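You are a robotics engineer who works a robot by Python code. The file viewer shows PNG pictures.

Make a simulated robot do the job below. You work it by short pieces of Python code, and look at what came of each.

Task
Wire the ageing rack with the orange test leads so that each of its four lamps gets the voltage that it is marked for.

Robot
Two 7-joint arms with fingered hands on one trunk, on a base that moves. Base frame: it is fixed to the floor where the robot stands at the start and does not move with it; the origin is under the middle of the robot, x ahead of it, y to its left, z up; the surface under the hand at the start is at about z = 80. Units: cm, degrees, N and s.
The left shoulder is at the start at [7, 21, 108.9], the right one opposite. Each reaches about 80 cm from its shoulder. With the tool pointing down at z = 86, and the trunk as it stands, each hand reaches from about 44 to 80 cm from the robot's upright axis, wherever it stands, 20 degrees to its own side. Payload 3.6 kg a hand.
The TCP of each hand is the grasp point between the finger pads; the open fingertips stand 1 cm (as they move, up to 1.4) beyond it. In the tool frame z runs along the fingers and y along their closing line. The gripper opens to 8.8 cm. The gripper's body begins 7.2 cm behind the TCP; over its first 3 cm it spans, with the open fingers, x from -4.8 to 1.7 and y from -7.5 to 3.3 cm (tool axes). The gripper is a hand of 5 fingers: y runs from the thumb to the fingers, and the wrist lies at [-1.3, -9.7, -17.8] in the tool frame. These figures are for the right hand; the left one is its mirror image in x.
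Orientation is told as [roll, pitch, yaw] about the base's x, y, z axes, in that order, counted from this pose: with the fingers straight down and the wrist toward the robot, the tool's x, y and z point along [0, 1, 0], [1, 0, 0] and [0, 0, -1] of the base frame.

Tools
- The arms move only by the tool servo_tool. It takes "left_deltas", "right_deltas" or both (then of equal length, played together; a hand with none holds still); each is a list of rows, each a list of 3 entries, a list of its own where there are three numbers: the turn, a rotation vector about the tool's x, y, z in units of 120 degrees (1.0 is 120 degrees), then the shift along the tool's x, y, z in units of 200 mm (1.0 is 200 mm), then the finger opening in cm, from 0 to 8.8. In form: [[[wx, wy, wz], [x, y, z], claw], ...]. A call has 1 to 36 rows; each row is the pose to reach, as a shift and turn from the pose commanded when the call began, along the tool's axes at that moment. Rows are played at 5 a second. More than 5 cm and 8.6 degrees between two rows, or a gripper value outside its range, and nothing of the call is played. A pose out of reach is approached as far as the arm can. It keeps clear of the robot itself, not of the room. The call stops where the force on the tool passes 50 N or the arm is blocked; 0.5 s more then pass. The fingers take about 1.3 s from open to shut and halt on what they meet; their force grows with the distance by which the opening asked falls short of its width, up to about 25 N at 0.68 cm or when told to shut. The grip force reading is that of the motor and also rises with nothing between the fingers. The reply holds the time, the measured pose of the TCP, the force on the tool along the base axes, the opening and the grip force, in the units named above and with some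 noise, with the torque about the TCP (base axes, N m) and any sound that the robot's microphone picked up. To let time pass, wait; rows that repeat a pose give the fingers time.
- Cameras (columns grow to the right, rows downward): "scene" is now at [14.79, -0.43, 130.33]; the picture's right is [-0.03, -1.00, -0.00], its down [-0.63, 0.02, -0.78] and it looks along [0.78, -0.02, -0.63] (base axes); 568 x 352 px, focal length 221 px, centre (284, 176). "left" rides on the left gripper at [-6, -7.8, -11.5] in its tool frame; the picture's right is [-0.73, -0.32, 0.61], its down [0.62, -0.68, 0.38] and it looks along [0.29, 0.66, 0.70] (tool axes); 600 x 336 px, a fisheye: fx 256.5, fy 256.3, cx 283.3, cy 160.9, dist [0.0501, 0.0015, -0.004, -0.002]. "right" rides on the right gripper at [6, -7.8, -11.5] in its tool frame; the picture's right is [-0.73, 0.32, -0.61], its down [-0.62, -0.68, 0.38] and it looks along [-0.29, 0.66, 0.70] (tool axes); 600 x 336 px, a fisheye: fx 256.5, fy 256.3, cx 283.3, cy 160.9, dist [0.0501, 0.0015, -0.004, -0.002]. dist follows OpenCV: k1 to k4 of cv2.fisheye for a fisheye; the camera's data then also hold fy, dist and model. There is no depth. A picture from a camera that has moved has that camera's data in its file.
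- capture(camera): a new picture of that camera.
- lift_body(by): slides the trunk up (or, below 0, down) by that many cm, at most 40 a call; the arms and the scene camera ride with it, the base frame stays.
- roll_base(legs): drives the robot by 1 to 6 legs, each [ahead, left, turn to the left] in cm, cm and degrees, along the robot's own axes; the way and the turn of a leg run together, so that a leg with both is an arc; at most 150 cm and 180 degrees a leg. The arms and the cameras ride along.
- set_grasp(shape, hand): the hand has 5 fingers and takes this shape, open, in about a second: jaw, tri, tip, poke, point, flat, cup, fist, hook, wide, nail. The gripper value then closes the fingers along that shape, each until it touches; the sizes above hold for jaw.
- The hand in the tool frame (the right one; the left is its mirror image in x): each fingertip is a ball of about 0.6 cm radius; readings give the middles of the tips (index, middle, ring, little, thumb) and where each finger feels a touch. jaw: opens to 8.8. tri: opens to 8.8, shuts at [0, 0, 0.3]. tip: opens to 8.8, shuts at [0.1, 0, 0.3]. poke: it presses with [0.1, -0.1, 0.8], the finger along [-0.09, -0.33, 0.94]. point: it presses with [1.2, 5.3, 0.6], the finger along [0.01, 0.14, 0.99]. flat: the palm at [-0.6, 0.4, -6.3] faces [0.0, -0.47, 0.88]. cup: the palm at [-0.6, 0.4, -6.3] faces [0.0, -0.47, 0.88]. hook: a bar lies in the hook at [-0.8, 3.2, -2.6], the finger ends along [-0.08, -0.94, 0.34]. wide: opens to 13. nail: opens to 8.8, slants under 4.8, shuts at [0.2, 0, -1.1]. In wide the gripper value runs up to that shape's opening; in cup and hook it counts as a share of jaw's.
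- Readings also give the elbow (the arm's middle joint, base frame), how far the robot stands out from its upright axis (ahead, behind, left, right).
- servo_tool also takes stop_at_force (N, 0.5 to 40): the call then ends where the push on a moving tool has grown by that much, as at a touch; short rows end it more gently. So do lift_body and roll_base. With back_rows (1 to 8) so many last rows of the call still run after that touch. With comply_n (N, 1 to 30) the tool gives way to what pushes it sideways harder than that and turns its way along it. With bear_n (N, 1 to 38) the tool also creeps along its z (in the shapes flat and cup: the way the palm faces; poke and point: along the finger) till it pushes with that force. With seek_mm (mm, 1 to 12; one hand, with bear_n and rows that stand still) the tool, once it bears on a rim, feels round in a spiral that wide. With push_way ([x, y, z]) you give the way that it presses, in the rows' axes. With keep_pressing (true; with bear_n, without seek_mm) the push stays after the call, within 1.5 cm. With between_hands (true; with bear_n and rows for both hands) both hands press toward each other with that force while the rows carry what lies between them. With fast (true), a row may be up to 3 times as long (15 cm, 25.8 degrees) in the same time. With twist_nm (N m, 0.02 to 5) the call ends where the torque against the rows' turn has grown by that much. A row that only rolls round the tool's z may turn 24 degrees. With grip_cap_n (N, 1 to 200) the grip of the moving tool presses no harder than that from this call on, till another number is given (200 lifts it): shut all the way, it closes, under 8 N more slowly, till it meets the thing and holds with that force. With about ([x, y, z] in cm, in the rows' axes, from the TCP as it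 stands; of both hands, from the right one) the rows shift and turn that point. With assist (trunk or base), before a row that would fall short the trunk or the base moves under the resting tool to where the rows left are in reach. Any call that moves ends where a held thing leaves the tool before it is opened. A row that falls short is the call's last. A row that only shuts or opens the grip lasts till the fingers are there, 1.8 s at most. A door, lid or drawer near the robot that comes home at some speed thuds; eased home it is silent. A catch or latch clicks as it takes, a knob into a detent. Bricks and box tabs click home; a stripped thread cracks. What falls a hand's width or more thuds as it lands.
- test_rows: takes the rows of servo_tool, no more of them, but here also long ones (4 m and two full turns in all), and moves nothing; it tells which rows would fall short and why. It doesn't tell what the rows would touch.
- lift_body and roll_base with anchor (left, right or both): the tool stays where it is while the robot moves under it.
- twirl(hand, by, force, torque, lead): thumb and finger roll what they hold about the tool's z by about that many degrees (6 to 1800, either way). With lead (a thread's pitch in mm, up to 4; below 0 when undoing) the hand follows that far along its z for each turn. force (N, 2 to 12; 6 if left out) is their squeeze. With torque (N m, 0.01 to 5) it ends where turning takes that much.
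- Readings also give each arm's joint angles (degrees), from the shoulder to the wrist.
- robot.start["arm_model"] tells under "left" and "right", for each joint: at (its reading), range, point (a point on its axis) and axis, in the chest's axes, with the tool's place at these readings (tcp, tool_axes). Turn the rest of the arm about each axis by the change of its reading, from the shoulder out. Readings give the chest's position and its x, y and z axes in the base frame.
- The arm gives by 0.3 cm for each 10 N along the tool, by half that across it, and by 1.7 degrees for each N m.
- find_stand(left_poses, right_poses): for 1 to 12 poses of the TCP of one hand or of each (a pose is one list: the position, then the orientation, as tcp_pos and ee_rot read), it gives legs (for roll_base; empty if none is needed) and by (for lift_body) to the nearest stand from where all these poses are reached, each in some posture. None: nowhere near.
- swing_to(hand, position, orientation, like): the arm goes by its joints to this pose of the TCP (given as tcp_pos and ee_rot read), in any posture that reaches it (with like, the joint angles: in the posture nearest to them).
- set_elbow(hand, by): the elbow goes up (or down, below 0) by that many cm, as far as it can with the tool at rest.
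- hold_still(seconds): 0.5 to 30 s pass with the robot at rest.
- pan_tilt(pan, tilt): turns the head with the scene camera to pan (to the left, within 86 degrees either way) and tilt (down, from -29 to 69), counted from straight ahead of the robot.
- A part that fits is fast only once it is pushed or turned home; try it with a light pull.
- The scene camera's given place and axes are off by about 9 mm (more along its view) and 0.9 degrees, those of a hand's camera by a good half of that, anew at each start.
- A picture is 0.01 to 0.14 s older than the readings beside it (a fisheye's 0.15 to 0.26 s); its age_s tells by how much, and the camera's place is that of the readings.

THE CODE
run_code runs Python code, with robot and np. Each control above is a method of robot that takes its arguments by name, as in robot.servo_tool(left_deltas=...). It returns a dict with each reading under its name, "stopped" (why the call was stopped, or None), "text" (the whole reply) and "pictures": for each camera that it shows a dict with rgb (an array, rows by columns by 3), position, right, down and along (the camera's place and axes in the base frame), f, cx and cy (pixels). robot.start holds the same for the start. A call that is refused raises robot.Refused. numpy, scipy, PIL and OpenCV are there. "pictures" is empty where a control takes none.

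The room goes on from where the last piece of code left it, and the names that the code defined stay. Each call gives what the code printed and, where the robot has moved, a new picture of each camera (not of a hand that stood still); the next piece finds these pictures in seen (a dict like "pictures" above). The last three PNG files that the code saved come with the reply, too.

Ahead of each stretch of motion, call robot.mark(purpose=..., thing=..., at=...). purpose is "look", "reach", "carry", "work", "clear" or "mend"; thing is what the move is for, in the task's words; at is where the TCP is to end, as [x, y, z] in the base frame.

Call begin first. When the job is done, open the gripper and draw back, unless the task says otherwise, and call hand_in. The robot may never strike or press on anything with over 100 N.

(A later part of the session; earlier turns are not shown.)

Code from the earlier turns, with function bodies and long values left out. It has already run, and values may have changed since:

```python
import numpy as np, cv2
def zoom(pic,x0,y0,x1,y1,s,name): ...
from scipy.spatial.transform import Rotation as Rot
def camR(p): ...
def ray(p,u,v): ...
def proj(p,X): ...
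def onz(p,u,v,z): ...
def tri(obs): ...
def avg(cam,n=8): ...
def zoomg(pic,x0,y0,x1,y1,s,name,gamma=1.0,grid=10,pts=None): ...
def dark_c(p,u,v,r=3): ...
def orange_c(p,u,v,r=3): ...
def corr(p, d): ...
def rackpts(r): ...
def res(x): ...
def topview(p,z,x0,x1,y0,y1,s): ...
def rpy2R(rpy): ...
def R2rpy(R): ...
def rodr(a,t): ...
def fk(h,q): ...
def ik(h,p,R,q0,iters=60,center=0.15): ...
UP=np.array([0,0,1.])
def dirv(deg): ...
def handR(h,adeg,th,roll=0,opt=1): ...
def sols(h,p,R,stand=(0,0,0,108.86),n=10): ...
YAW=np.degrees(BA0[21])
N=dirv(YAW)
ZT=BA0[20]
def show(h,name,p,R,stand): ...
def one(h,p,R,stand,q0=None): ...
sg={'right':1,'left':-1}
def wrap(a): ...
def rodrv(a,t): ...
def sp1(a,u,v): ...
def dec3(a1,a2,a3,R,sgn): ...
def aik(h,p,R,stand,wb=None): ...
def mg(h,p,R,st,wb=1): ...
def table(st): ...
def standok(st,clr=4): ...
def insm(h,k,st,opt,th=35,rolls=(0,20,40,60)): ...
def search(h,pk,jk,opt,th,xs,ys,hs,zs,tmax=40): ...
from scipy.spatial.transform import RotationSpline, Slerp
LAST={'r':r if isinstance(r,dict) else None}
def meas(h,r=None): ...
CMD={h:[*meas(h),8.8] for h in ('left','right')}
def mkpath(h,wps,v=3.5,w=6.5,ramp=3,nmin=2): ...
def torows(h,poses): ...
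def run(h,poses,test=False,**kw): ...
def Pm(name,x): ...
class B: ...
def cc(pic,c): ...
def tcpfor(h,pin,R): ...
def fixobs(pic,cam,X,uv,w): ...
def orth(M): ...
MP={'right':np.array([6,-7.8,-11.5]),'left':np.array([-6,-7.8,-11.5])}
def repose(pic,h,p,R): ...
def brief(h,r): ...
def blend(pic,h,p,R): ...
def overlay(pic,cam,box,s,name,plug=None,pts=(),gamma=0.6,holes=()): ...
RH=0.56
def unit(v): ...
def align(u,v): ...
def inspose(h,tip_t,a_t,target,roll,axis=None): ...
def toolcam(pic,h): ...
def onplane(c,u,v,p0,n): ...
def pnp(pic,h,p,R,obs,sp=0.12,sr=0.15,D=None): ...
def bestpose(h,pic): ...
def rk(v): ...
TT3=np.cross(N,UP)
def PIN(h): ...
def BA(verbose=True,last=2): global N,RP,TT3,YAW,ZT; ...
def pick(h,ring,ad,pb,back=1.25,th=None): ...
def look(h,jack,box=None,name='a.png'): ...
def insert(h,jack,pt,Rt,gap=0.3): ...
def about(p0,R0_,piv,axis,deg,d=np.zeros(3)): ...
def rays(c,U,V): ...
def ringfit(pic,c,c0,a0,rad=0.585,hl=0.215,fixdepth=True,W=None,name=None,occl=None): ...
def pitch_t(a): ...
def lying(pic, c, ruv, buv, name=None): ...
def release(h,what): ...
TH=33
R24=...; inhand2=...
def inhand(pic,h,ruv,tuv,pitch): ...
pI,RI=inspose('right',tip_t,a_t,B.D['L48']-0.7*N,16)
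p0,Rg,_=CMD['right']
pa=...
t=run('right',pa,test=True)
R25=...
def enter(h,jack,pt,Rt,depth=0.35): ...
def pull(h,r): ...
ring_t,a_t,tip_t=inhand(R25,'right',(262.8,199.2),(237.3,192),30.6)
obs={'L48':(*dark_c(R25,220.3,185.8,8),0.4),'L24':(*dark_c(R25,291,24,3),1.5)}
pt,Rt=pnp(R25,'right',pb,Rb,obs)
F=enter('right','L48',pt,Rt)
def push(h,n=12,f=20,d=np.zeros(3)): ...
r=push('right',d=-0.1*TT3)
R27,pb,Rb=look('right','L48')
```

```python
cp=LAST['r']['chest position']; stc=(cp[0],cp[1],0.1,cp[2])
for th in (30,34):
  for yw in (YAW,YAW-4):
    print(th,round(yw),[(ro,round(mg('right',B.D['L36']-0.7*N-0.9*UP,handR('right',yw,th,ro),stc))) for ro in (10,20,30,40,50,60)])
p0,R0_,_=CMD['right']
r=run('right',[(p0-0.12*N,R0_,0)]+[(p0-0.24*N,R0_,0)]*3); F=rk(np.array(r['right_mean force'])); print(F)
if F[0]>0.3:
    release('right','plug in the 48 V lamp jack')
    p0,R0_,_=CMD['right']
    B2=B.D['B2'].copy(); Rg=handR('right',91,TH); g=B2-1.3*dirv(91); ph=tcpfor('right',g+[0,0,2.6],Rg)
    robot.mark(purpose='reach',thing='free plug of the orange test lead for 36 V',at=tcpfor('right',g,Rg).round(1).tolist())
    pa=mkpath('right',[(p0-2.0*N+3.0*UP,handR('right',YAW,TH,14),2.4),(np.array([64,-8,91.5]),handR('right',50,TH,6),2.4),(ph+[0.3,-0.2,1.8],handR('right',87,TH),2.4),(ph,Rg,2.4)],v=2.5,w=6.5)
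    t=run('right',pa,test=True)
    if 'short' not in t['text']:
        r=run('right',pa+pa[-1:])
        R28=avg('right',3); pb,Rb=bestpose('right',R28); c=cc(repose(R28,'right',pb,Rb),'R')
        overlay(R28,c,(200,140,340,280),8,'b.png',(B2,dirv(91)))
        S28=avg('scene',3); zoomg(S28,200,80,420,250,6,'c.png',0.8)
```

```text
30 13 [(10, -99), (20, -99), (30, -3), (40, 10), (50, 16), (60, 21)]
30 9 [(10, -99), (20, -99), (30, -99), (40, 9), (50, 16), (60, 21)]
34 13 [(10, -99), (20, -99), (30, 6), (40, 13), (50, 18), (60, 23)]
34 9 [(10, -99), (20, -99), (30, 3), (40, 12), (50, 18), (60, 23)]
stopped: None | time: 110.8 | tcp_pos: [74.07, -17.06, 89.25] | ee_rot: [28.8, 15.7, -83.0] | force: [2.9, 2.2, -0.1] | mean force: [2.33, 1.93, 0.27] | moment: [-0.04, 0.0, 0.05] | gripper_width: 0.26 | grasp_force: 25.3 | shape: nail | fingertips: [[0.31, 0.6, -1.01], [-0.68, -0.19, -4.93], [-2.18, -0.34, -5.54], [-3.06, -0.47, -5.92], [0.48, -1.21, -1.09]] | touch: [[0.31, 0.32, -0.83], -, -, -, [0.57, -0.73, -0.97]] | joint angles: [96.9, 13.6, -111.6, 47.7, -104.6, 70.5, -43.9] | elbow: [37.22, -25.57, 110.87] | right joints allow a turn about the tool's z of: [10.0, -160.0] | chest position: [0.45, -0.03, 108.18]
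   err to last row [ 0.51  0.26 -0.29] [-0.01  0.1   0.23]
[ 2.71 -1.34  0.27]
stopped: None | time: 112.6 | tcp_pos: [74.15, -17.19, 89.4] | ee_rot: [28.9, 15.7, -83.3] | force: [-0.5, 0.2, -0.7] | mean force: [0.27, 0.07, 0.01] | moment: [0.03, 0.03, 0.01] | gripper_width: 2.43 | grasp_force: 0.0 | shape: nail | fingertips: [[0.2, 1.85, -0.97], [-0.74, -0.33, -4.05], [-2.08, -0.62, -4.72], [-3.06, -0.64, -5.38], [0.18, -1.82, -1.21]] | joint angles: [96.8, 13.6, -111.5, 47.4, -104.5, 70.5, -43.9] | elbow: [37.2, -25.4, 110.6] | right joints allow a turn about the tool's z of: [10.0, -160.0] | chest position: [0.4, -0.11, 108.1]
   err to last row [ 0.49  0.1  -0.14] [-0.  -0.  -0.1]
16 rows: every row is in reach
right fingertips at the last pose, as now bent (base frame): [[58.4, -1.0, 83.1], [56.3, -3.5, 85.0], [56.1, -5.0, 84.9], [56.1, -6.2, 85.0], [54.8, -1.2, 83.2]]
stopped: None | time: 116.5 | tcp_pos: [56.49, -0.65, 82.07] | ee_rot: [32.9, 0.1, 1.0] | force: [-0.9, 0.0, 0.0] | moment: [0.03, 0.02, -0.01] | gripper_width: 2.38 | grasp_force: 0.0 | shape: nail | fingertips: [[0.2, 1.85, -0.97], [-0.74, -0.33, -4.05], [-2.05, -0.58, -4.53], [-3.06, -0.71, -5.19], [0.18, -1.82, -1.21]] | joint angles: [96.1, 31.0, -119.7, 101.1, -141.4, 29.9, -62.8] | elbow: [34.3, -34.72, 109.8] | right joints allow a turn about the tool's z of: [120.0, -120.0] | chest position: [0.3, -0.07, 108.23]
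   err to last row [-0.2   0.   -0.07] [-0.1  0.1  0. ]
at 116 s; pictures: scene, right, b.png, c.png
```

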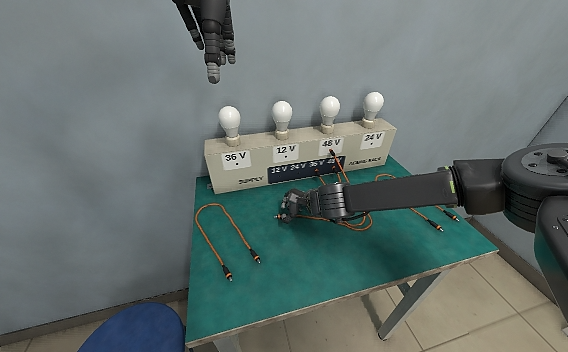

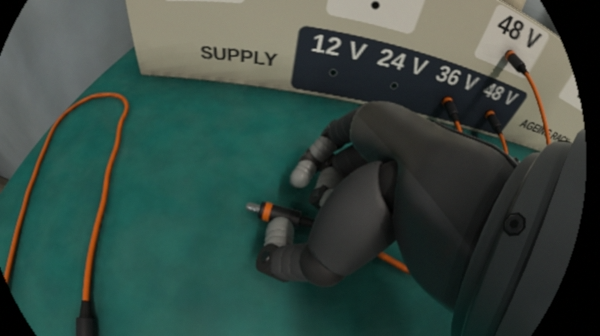

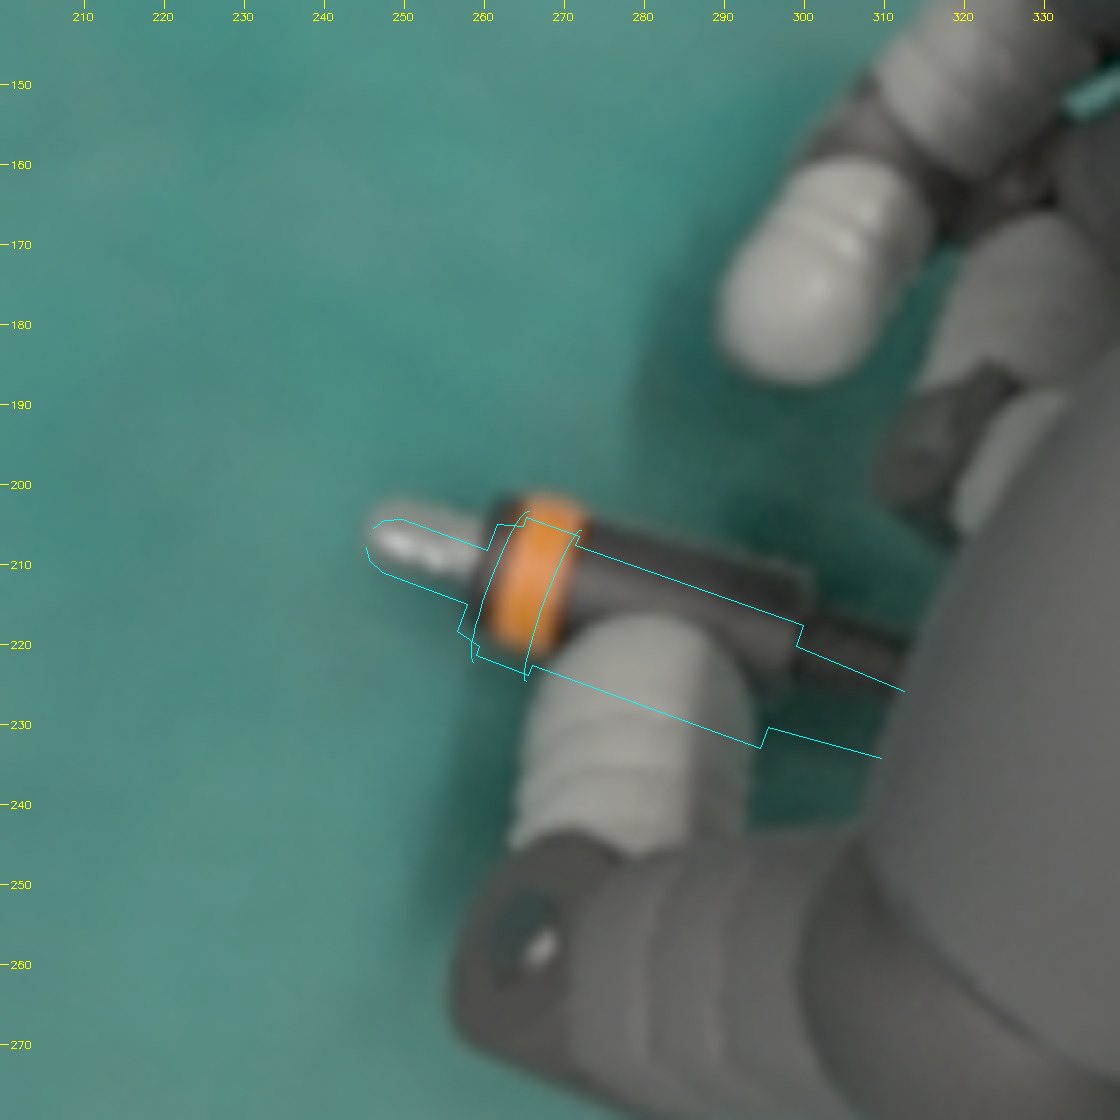

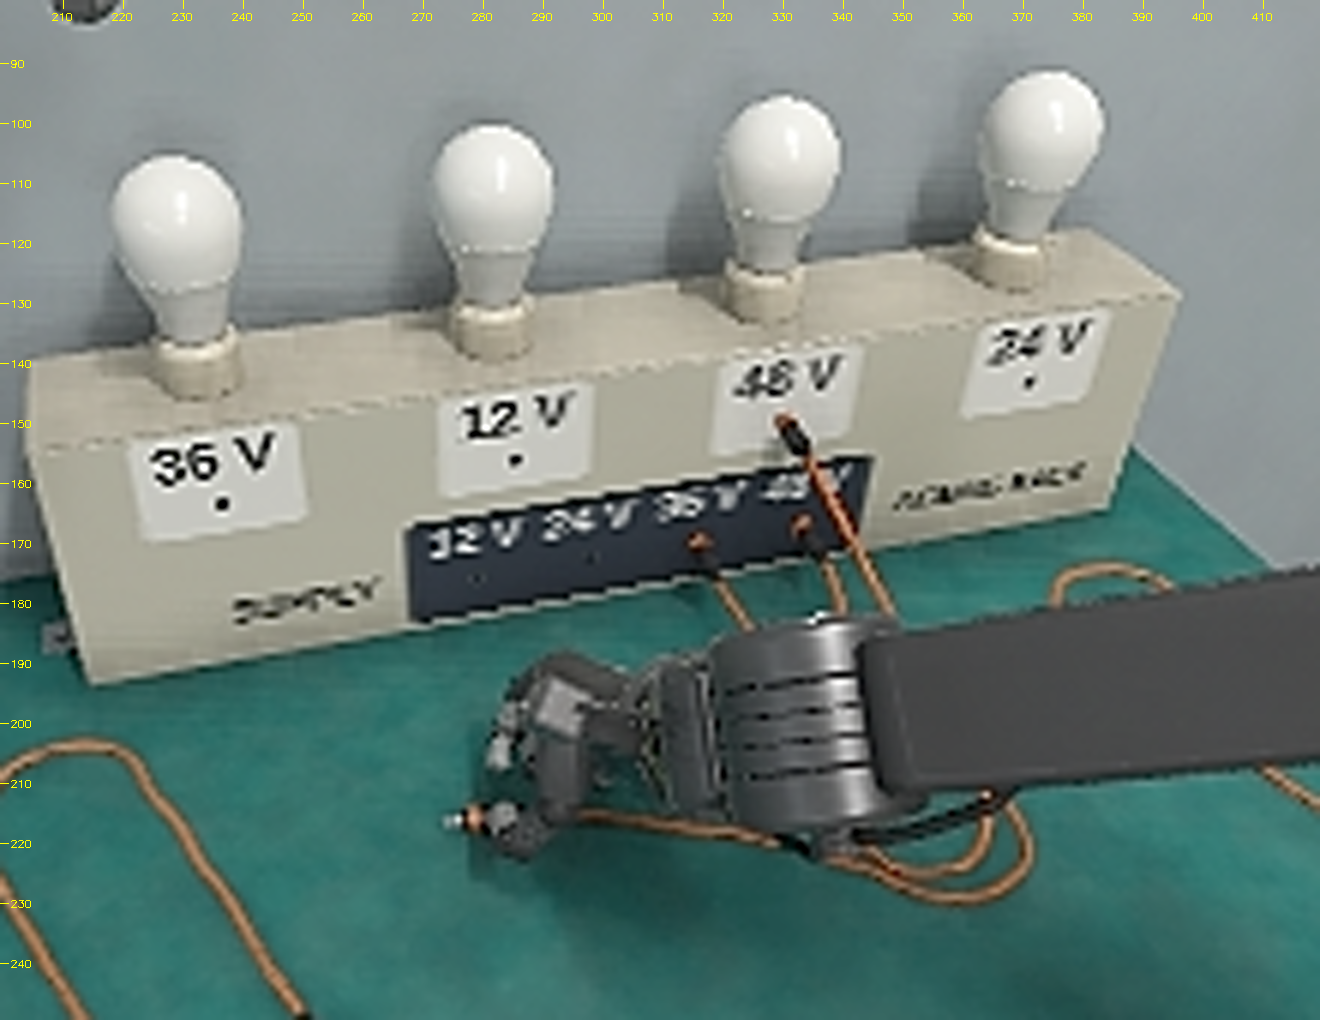

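```python
ob={'L12':(*dark_c(R28,*proj(c,B.D['L12']),4),0.4)}
for k in ('S12','S24'): ob[k]=(*dark_c(R28,*proj(c,B.D[k]),3),0.5)
print(ob,[proj(c,B.D[k]) for k in ob])
pt,Rt=pnp(R28,'right',pb,Rb,ob); c=cc(repose(R28,'right',pt,Rt),'R')
B2=onz(c,266.8,211.2,ZT+RH); rear=onz(c,312,223,ZT+.48); tip=onz(c,245,205.2,ZT+RH); adB=np.degrees(np.arctan2(*(tip-rear)[[1,0]])); print(B2,adB,np.linalg.norm(tip-B2))
if abs(adB-91)<10:
    r=pick('right',B2,adB,pt,back=1.25,th=35)
    R29=avg('right',2); cen,a,tc=inhand2(R29,'right'); overlay(R29,tc,(210,140,340,260),9,'a.png',(cen,a))
```

```text
{'L12': (np.float64(374.9297403286074), np.float64(4.7738018407606395), 0.4), 'S12': (np.float64(332.732886664514), np.float64(72.14933806909913), 0.5), 'S24': (np.float64(393.67776965059363), np.float64(85.2865019974118), 0.5)} [array([375.73,   5.52]), array([333.47,  72.92]), array([394.67,  86.09])]
pnp dp [-0.04 -0.08 -0.03] dr [-0.02  0.01 -0.04] res [-0.21  0.01 -0.01  0.11  0.55  0.13]
[56.74  0.15 80.61] 97.01666413274206 1.4366458563105111
stopped: None | time: 117.6 | tcp_pos: [56.96, -0.54, 80.03] | ee_rot: [34.9, 0.1, 7.0] | force: [-0.2, -0.2, 0.6] | moment: [-0.03, 0.0, 0.01] | gripper_width: 2.3 | grasp_force: 0.1 | shape: nail | fingertips: [[0.2, 1.85, -0.97], [-0.74, -0.33, -4.05], [-2.05, -0.58, -4.53], [-3.06, -0.71, -5.19], [0.18, -1.82, -1.21]] | joint angles: [92.9, 30.5, -120.4, 95.4, -139.0, 20.1, -70.4] | elbow: [34.72, -34.92, 108.28] | right joints allow a turn about the tool's z of: [110.0, -100.0] | chest position: [0.3, -0.07, 108.19]
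   err to last row [-0.18 -0.   -0.02] [-0.11  0.09 -0.02]
stopped: None | time: 120.5 | tcp_pos: [56.93, -0.47, 79.64] | ee_rot: [35.0, 0.1, 7.1] | force: [0.3, -0.8, 1.0] | mean force: [0.16, -0.06, 2.02] | moment: [-0.04, 0.0, 0.01] | gripper_width: 0.63 | grasp_force: 4.9 | shape: nail | fingertips: [[0.35, 0.78, -1.0], [-0.78, -0.37, -4.71], [-2.04, -0.52, -5.09], [-3.02, -0.66, -5.59], [0.23, -1.26, -1.23]] | touch: [[0.36, 0.35, -1.08], -, [-2.89, 1.61, -2.3], -, [0.13, -0.92, -1.01]] | joint angles: [92.3, 30.5, -120.3, 95.0, -139.4, 20.0, -70.4] | elbow: [34.78, -34.43, 107.91] | right joints allow a turn about the tool's z of: [110.0, -100.0] | chest position: [0.27, -0.07, 108.19]
   err to last row [-0.21  0.07 -0.41] [-0.01  0.1   0.08]
tips [array([57.74, -0.66, 80.66]), array([55.75, -1.14, 80.78])]
ring [ 1.17 -0.23 -0.29] pitch,yaw (np.float64(29.3), np.float64(-2.5)) {'r': np.float64(0.555), 'hl': np.float64(0.214), 'blur': np.float64(1.33), 'rms': 2.5} [267.08 197.3 ]
at 120 s; pictures: scene, right, a.png
```

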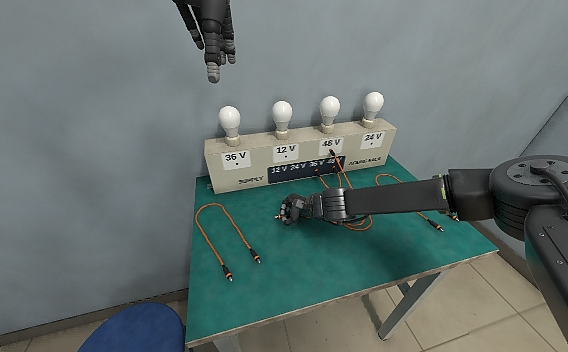

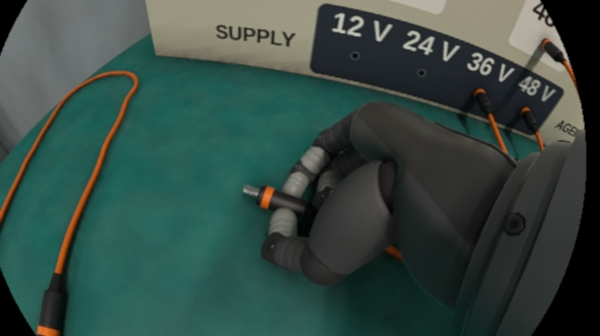

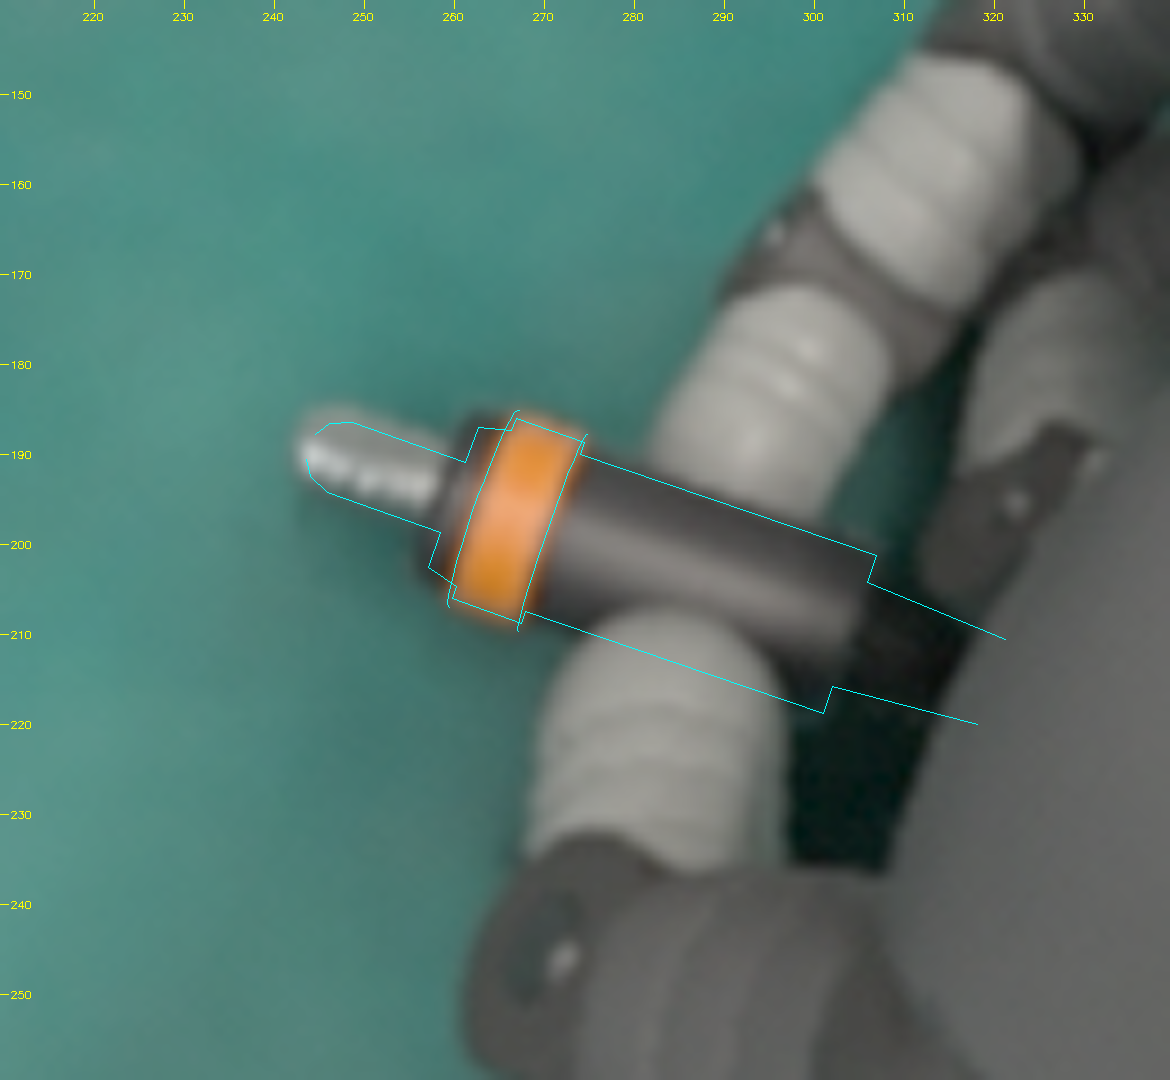

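```python
ring_t,a_t,tip_t=inhand(R29,'right',(267,197.3),(242,188.8),32)
pI,RI=inspose('right',tip_t,a_t,B.D['L36']-0.7*N,48)
p0,Rg,_=CMD['right']
robot.mark(purpose='carry',thing='plug of the orange test lead to the 36 V lamp jack',at=pI.round(1).tolist())
pa=mkpath('right',[(p0+[0,0,1.8],Rg,0),(np.array([59.5,6,87]),handR('right',58,34,24),0),(pI-2.0*N-0.3*TT3*0,RI,0),(pI,RI,0)],v=1.8,w=6,ramp=3)
t=run('right',pa,test=True)
cp=LAST['r']['chest position']; stc=(cp[0],cp[1],0.1,cp[2]); print(aik('right',pI+2.2*N,RI,stc,1))
if 'short' not in t['text']:
    r=run('right',pa+pa[-1:],grip_cap_n=20)
    R30,pb,Rb=look('right','L36'); cen,a,tc=inhand2(R30,'right',name='b.png')
```

```text
ring [ 1.18 -0.24 -0.31] tip [ 2.42 -0.29  0.47] a [ 0.85 -0.03  0.53] (np.float64(32.0), np.float64(-1.8)) len 1.46
21 rows: every row is in reach
right fingertips at the last pose, as now bent (base frame): [[65.7, 10.7, 89.6], [63.2, 9.0, 92.1], [61.9, 9.1, 92.2], [60.8, 9.0, 92.2], [65.3, 11.9, 91.2]]
(np.float64(13.373651437528451), array([  87.72,   -9.63,  -88.72,   37.05, -101.74,   66.47,  -31.32]), array([ 36.83, -12.93, 107.17]))
stopped: None | time: 125.2 | tcp_pos: [65.7, 12.08, 89.41] | ee_rot: [30.2, 47.9, -79.5] | force: [0.5, -0.5, 0.4] | moment: [-0.01, -0.02, -0.03] | gripper_width: 0.36 | grasp_force: 9.0 | shape: nail | fingertips: [[0.34, 0.7, -1.03], [-0.71, -0.23, -4.88], [-2.15, -0.36, -5.54], [-3.09, -0.53, -6.02], [0.11, -1.2, -1.26]] | touch: [[0.38, 0.41, -1.01], -, -, -, [0.38, -0.84, -0.97]] | joint angles: [94.4, -3.2, -101.3, 53.1, -93.0, 62.2, -20.5] | elbow: [37.14, -16.74, 109.7] | right joints allow a turn about the tool's z of: [30.0, -70.0] | chest position: [0.26, 0.03, 107.92]
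   err to last row [-0.04  0.05 -0.15] [ 0.01 -0.16 -0.31]
pred {'L36': [229.0, 184.9], 'S12': [303.6, 22.0]}
tip-hole [-0.78  0.01 -0.09]
ring [ 1.14 -0.22 -0.25] pitch,yaw (np.float64(27.7), np.float64(-10.1)) {'r': np.float64(0.628), 'hl': np.float64(0.219), 'blur': np.float64(1.26), 'rms': 2.3} [267.21 197.75]
at 125 s; pictures: scene, right, a.png
```

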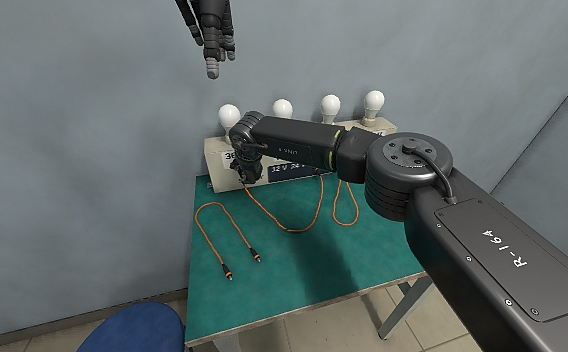

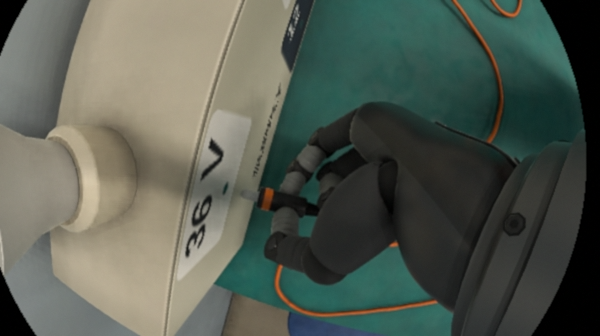

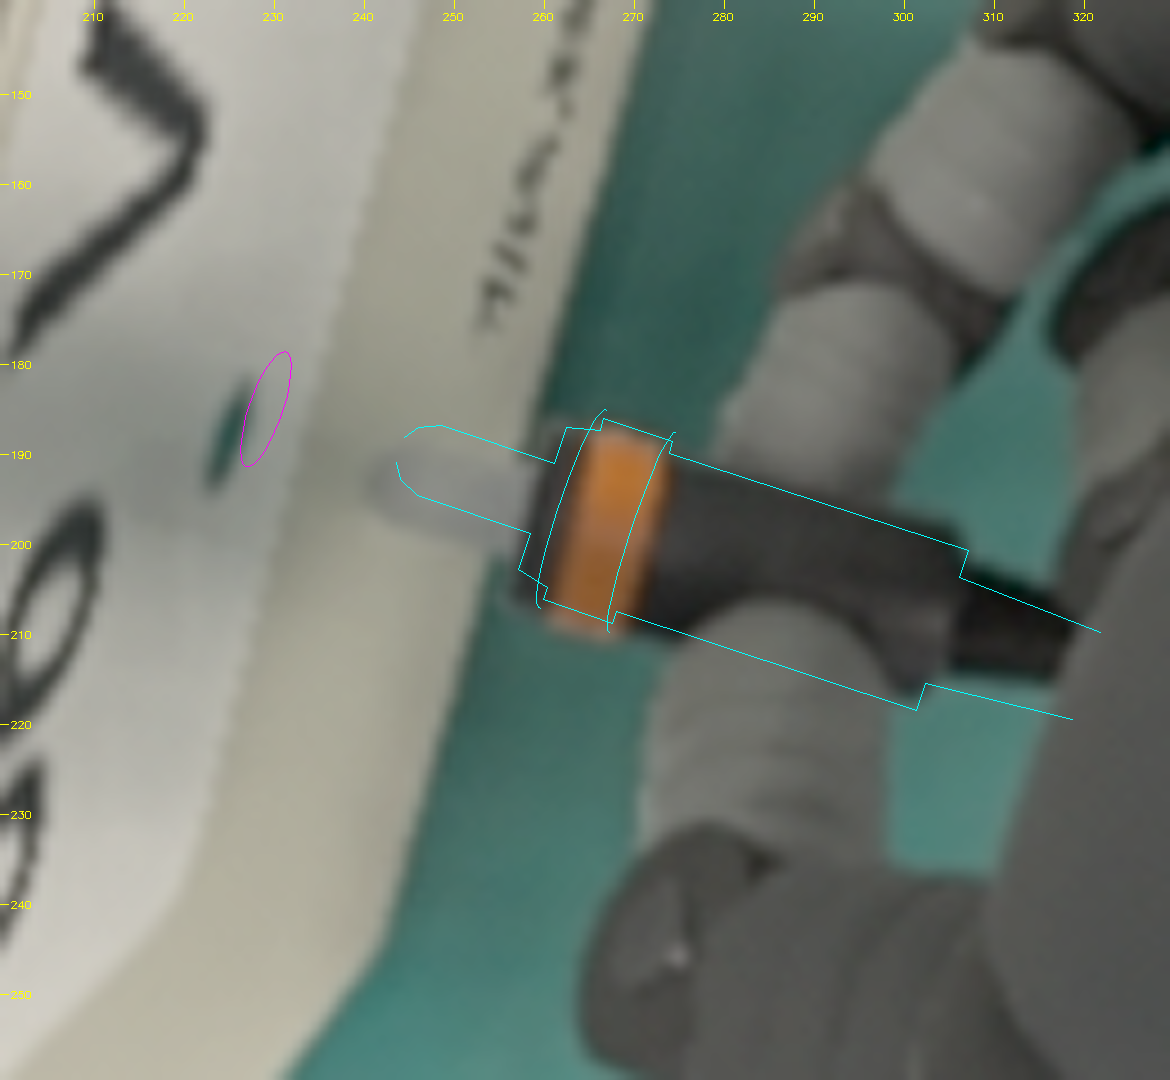

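```python
ring_t,a_t,tip_t=inhand(R30,'right',(267,198.6),(240.5,193.3),28.5)
obs={'L36':(*dark_c(R30,225,187.8,8),0.4)}; print(obs)
pt,Rt=pnp(R30,'right',pb,Rb,obs)
print('tip-hole',rk(pt+Rt@tip_t-B.D['L36']),'axis',rk(Rt@a_t))
a_v=unit(a_t+np.array([0,0.05,0]))
pI,RI=inspose('right',tip_t,a_v,B.D['L36']-0.3*N,52)
off=CMD['right'][0]-pt; pI=pI+off
bulb=B.D['L36']+4.1*N+12.7*UP; cam=pI+1.8*N+RI@MP['right']; print('cam-bulb',rk(cam-bulb),np.linalg.norm(cam-bulb))
pa=mkpath('right',[(pI,RI,0)],v=0.4,w=2.5,ramp=2)
t=run('right',pa+[(pI+2*N,RI,0)],test=True)
if 'short' not in t['text']:
    r=run('right',pa+pa[-1:],grip_cap_n=25)
    R31,pb,Rb=look('right','L36'); cen,a,tc=inhand2(R31,'right',name='b.png')
```

```text
ring [ 1.18 -0.36 -0.38] tip [ 2.42 -0.68  0.29] a [ 0.86 -0.22  0.47] (np.float64(28.5), np.float64(-12.8)) len 1.44
{'L36': (np.float64(224.81067724378724), np.float64(188.5270717806531), 0.4)}
pnp dp [-0.08 -0.26 -0.12] dr [ 0.01  0.01 -0.02] res [ 0.34 -0.29]
tip-hole [-0.99  0.09  0.18] axis [ 0.98 -0.08  0.18]
cam-bulb [-3.56  4.56  0.85] 5.84801743608625
6 rows: right hand would fall short: row 6 (row 6: the arm is stretched; short by 1.0 cm and 0.0 degrees; no clear posture reaches the last pose from here; it does with the base 10.0 cm ahead and 0.0 to the left; it does with the tool turned by [20.0, -19.0, -13.0] degrees about the base axes; with assist the robot looks for a place from which the rows are in reach)
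right fingertips at the last pose, as now bent (base frame): [[68.4, 11.6, 89.9], [66.0, 9.6, 92.7], [64.5, 9.6, 92.9], [63.4, 9.6, 93.1], [67.9, 12.7, 91.3]]
at 125 s; pictures: scene
```

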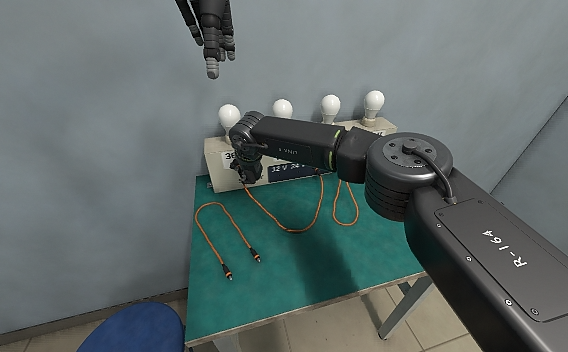

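```python
cp=LAST['r']['chest position']; stc=(cp[0],cp[1],0.1,cp[2])
for dv in (0.05,0.09):
  a_v=unit(a_t+np.array([0,dv,0]))
  for ro in (52,60,66,72,80):
    pI,RI=inspose('right',tip_t,a_v,B.D['L36']-0.3*N,ro); pI=pI+off
    s=aik('right',pI+2*N,RI,stc,1); cam=pI+1.8*N+RI@MP['right']
    pa=mkpath('right',[(pI,RI,0)],v=0.6,w=4,ramp=2)
    t=robot.test_rows(right_deltas=torows('right',pa+[(pI+2.2*N,RI,0)]))
    print(dv,ro,None if s is None else (round(s[0]),s[1].round(),s[2].round()),rk(cam-bulb),t['text'][:90].split('\n')[0])
```

```text
0.05 52 None [-3.56  4.56  0.85] right hand would fall short: row 5 (row 5: the arm is stretched; short by 1.1 cm and 0.0 d
0.05 60 None [-3.56  6.37  0.06] right hand would fall short: row 6 (row 6: the arm is stretched; short by 0.7 cm and 0.0 d
0.05 66 None [-3.56  7.65 -0.7 ] right hand would fall short: row 7 (row 7: the arm is stretched; short by 0.4 cm and 0.0 d
0.05 72 None [-3.56  8.84 -1.59] every row is in reach
0.05 80 (-3, array([ 87., -10., -98.,  19., -51.,  61., -53.]), array([ 37., -13., 106.])) [-3.56 10.26 -2.96] every row is in reach
0.09 52 None [-3.86  4.62  0.8 ] right hand would fall short: row 4 (row 4: the arm is stretched; short by 0.7 cm and 0.0 d
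0.09 60 None [-3.86  6.43 -0.  ] every row is in reach
0.09 66 (-1, array([  90.,  -12., -102.,   21.,  -62.,   62.,  -47.]), array([ 36., -11., 107.])) [-3.86  7.7  -0.77] every row is in reach
0.09 72 (3, array([  89.,   -9., -101.,   25.,  -57.,   59.,  -48.]), array([ 37., -13., 107.])) [-3.86  8.88 -1.66] every row is in reach
0.09 80 (5, array([  88.,   -6., -100.,   27.,  -51.,   56.,  -52.]), array([ 37., -15., 106.])) [-3.86 10.3  -3.03] every row is in reach
at 125 s; pictures: scene
```

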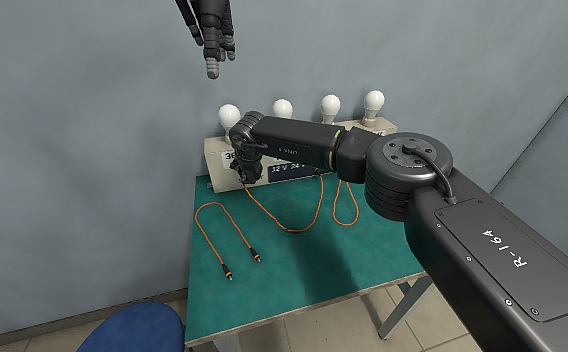

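```python
a_v=unit(a_t+np.array([0,0.06,0]))
pI,RI=inspose('right',tip_t,a_v,B.D['L36']-0.3*N,52); pI=pI+off
print(aik('right',pI+2*N,RI,(stc[0]+3.5,stc[1],5.1,stc[3]),1))
robot.mark(purpose='carry',thing='plug of the orange test lead to the 36 V lamp jack',at=pI.round(1).tolist())
pm0=meas('right')[0]
r=robot.roll_base(legs=[[3.5,0,5]],anchor='right'); LAST['r']=r; brief('right',r); print(r['robot x, y, heading'],meas('right')[0]-pm0)
CMD['left'][:2]=meas('left')
pa=mkpath('right',[(pI,RI,0)],v=0.4,w=2.5,ramp=2)
t=run('right',pa+[(pI+2.2*N,RI,0)],test=True)
R31,pb,Rb=look('right','L36')
```

```text
(np.float64(22.551284883566012), array([ 103.18,   -0.45, -118.9 ,   53.98,  -65.83,   58.04,  -22.46]), array([ 42.18, -14.74, 113.64]))
stopped: None | time: 127.3 | tcp_pos: [65.82, 12.09, 89.42] | ee_rot: [30.1, 47.9, -79.2] | force: [-0.4, -0.6, -0.4] | moment: [0.02, 0.01, -0.01] | gripper_width: 0.34 | grasp_force: 9.3 | shape: nail | fingertips: [[0.72, 0.66, -0.95], [-0.71, -0.23, -4.88], [-2.15, -0.36, -5.54], [-3.09, -0.53, -6.02], [0.01, -1.09, -1.15]] | touch: [[0.51, 0.34, -1.03], -, -, -, [0.16, -0.84, -1.03]] | joint angles: [97.7, 9.8, -104.0, 74.7, -97.6, 62.4, -6.1] | elbow: [42.93, -19.82, 111.54] | chest position: [3.93, 0.23, 107.7]
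[3.53, 0.21, 4.9] [0.12 0.01 0.01]
6 rows: every row is in reach
right fingertips at the last pose, as now bent (base frame): [[68.7, 11.6, 89.9], [66.2, 9.6, 92.6], [64.6, 9.7, 92.8], [63.5, 9.6, 93.0], [68.0, 12.8, 91.2]]
pred {'L36': [230.6, 184.8], 'S12': [305.1, 21.8]}
tip-hole [-0.76 -0.18  0.29]
at 127 s; pictures: scene, left, a.png
```

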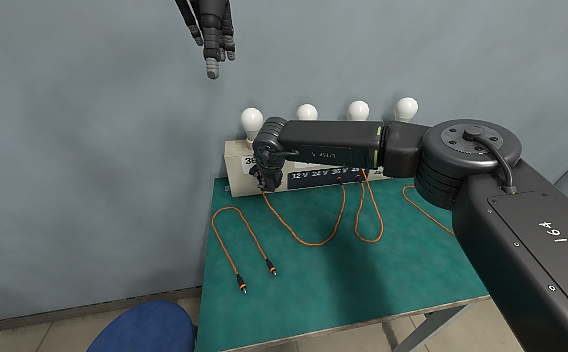

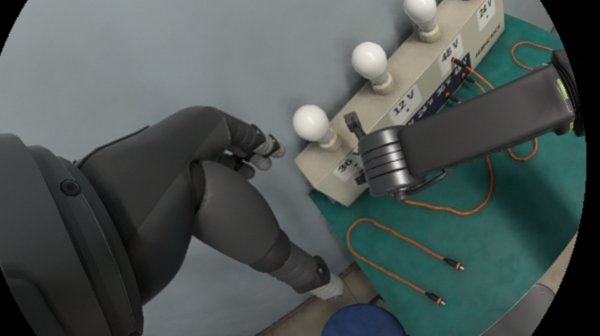

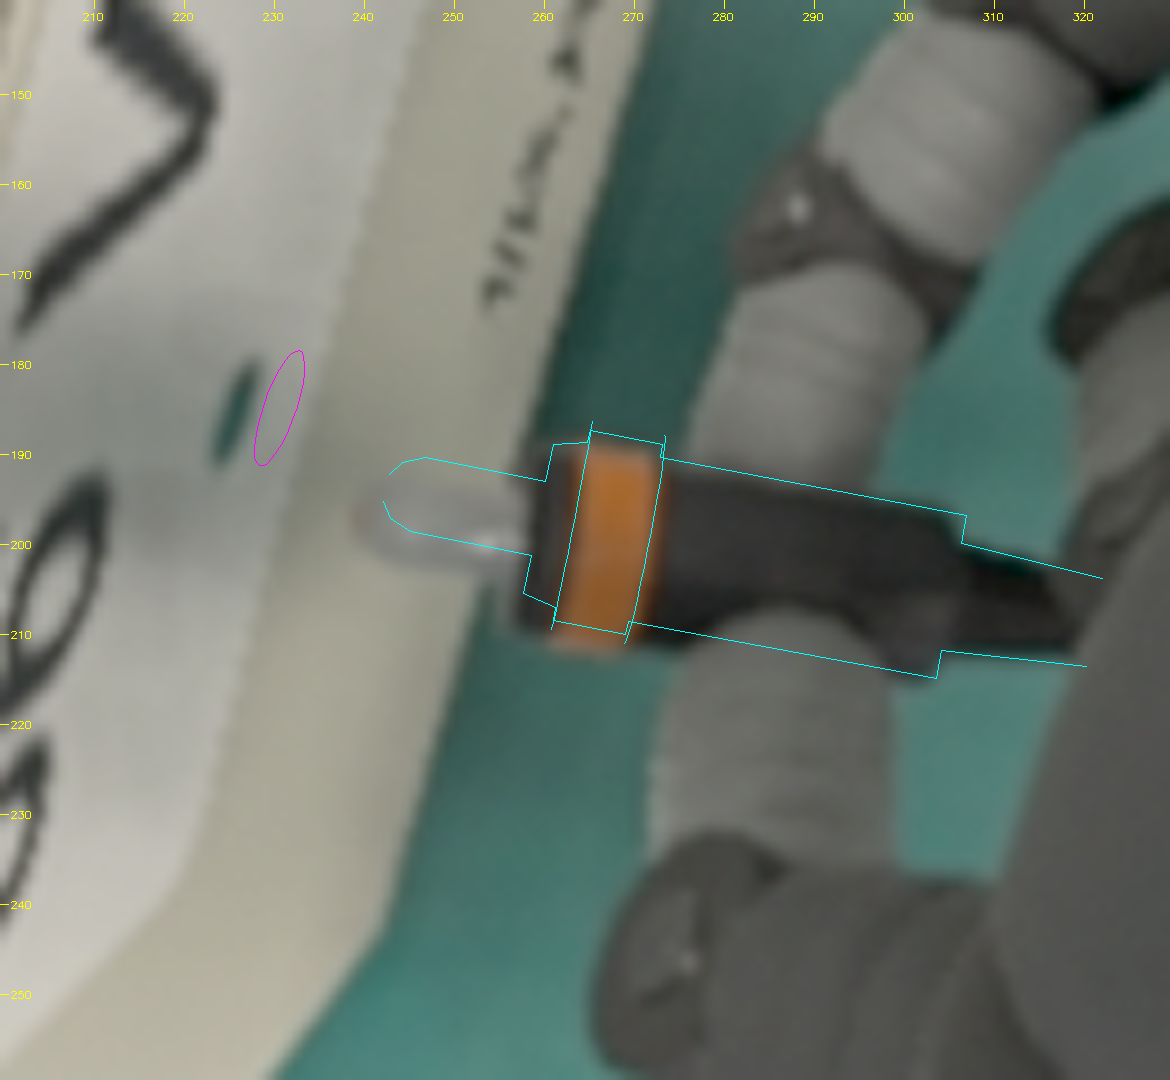

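```python
ring_t,a_t,tip_t=inhand(R31,'right',(267,200.6),(239.8,197.5),28.5)
obs={'L36':(*dark_c(R31,225.6,185.3,8),0.4)}
pt,Rt=pnp(R31,'right',pb,Rb,obs)
print('tip-hole',rk(pt+Rt@tip_t-B.D['L36']),'axis',rk(Rt@a_t))
a_v=unit([np.cos(np.radians(29.5)),-0.12,np.sin(np.radians(29.5))])
pI,RI=inspose('right',tip_t,a_v,B.D['L36']-0.45*N,42); pI=pI+CMD['right'][0]-pt
print(aik('right',pI+2*N,RI,(3.93,.23,4.9,107.7),1), rk(pI+1.9*N+RI@MP['right']-bulb))
pa=mkpath('right',[(pI,RI,0)],v=0.4,w=2.5,ramp=2)
t=run('right',pa+[(pI+2.2*N,RI,0)],test=True)
if 'short' not in t['text']:
    r=run('right',pa+pa[-1:],grip_cap_n=7)
    R32,pb,Rb=look('right','L36'); cen,a,tc=inhand2(R32,'right',name='b.png')
```

```text
ring [ 1.14 -0.48 -0.4 ] tip [ 2.35 -0.93  0.25] a [ 0.83 -0.32  0.45] (np.float64(28.5), np.float64(-18.4)) len 1.45
pnp dp [-0.19 -0.15 -0.1 ] dr [ 0.    0.   -0.01] res [ 0.4  -0.07]
tip-hole [-1.06 -0.25  0.37] axis [ 0.96 -0.15  0.25]
(np.float64(19.35873343092402), array([ 105.5 ,   -3.64, -122.46,   55.38,  -71.76,   60.72,  -19.06]), array([ 41.76, -13.1 , 114.44])) [-4.18  2.59  1.23]
6 rows: every row is in reach
right fingertips at the last pose, as now bent (base frame): [[68.7, 11.2, 89.7], [66.0, 9.6, 92.5], [64.5, 9.6, 92.7], [63.4, 9.6, 92.8], [67.9, 12.5, 90.8]]
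stopped: None | time: 128.9 | tcp_pos: [66.29, 11.86, 89.27] | ee_rot: [23.6, 41.4, -85.4] | force: [0.2, -1.0, -0.9] | moment: [0.01, -0.01, 0.02] | gripper_width: 0.37 | grasp_force: 3.1 | shape: nail | fingertips: [[0.29, 0.69, -0.84], [-0.67, -0.29, -4.57], [-2.01, -0.46, -5.19], [-2.99, -0.64, -5.67], [0.14, -1.2, -1.05]] | touch: [[0.29, 0.32, -0.9], -, -, -, [0.19, -0.83, -1.1]] | joint angles: [98.1, 4.0, -104.2, 65.1, -92.8, 70.5, -11.5] | elbow: [43.09, -17.14, 111.3] | right joints allow a turn about the tool's z of: [70.0, -80.0] | chest position: [3.9, 0.23, 107.7]
   err to last row [-0.    0.02 -0.1 ] [ 0.1  -0.11  0.24]
pred {'L36': [237.0, 193.9], 'S12': [296.5, 36.2]}
tip-hole [-0.25 -0.12  0.12]
ring [ 1.14 -0.28 -0.32] pitch,yaw (np.float64(27.8), np.float64(-7.6)) {'r': np.float64(0.625), 'hl': np.float64(0.216), 'blur': np.float64(1.3), 'rms': 1.9} [267.36 198.28]
at 129 s; pictures: scene, right, a.png
```

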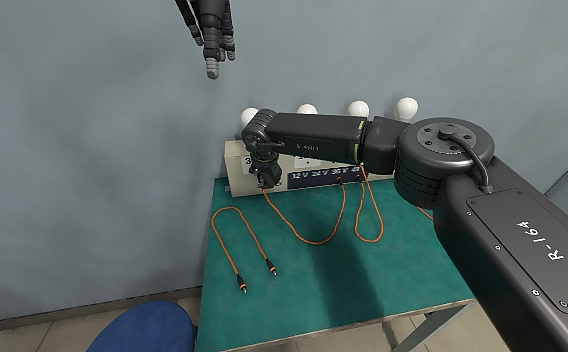

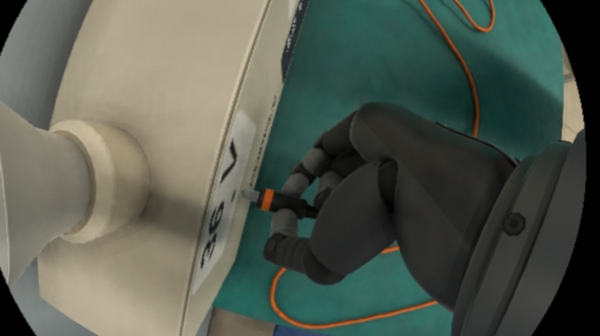

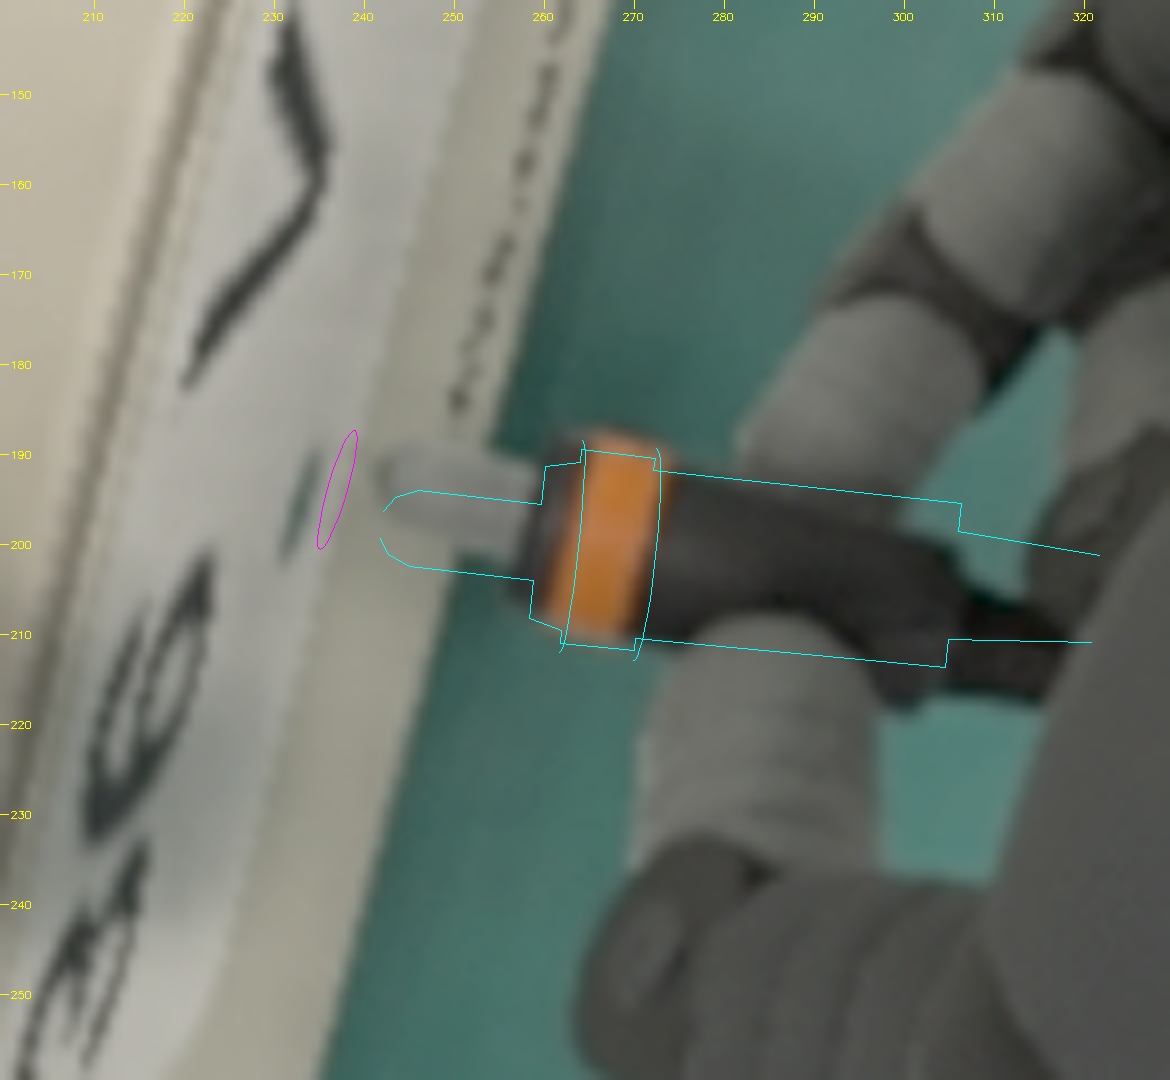

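```python
def enter(h,jack,pt,Rt,depth=0.3,roll=0,cap=7):
    e=rk(pt+Rt@tip_t-B.D[jack]); print('tip-hole',e,'axis',rk(Rt@a_t))
    if np.hypot(e[1],e[2])>0.9: print('too far off'); return None
    p0,R0_,_=CMD[h]; dR=rodr(N,np.radians(roll*sg[h]))@align(Rt@a_t,N); R1_=dR@R0_
    d=-e[1]*TT3-e[2]*UP+(R0_-R1_)@tip_t
    robot.mark(purpose='work',thing='plug into the %s V %s jack'%(jack[1:],'supply' if jack[0]=='S' else 'lamp'),at=(p0+d+(1.1-e[0])*N).round(1).tolist())
    Rm=Slerp([0,1],Rot.from_matrix([R0_,R1_]))(0.55).as_matrix(); x0=max(-0.4,e[0])
    rows=[(p0+d*.55+(x0-e[0])*.55*N,Rm,0)]+[(p0+d+(x-e[0])*N,R1_,0) for x in (x0,x0/2,0,depth/2,depth,depth,depth)]
    r=run(h,rows,grip_cap_n=cap)
    F=rk(np.array(r[h+'_mean force'])); print('force',F); return F
ring_t,a_t,tip_t=inhand(R32,'right',(267.2,199),(241.3,192.3),28.7)
obs={'L36':(*dark_c(R32,233,196,8),0.4)}; print(obs)
pt,Rt=pnp(R32,'right',pb,Rb,obs)
F=enter('right','L36',pt,Rt,roll=5)
R33,pb,Rb=look('right','L36')
```

```text
ring [ 1.17 -0.38 -0.39] tip [ 2.41 -0.6   0.29] a [ 0.87 -0.16  0.47] (np.float64(28.7), np.float64(-8.9)) len 1.43
{'L36': (np.float64(238.63535559520776), np.float64(194.88524284789895), 0.4)}
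pnp dp [ 0.1  -0.01  0.01] dr [ 0.  0. -0.] res [-0.13 -0.08]
tip-hole [-0.11  0.16 -0.1 ] axis [ 1.   -0.02  0.04]
stopped: None | time: 130.6 | tcp_pos: [66.51, 12.31, 89.47] | ee_rot: [19.1, 45.6, -89.8] | force: [0.3, -0.6, -0.3] | mean force: [-0.03, -0.26, -0.12] | moment: [0.0, 0.04, -0.01] | gripper_width: 0.37 | grasp_force: 3.4 | shape: nail | fingertips: [[0.29, 0.69, -0.84], [-0.67, -0.29, -4.57], [-2.01, -0.46, -5.19], [-3.08, -0.6, -5.61], [0.12, -1.28, -1.15]] | touch: [[0.23, 0.34, -0.88], -, -, -, [0.19, -0.79, -1.1]] | joint angles: [96.8, 4.4, -101.7, 62.4, -89.6, 70.1, -13.3] | elbow: [42.94, -16.72, 110.87] | right joints allow a turn about the tool's z of: [50.0, -80.0] | chest position: [3.91, 0.23, 107.7]
   err to last row [-0.09  0.11 -0.12] [-0.21  0.1   0.1 ]
force [-0.09  0.25 -0.12]
pred {'L36': [244.6, 191.2], 'S12': [296.9, 22.1]}
tip-hole [ 0.15 -0.1  -0.  ]
at 131 s; pictures: scene, right, a.png
```

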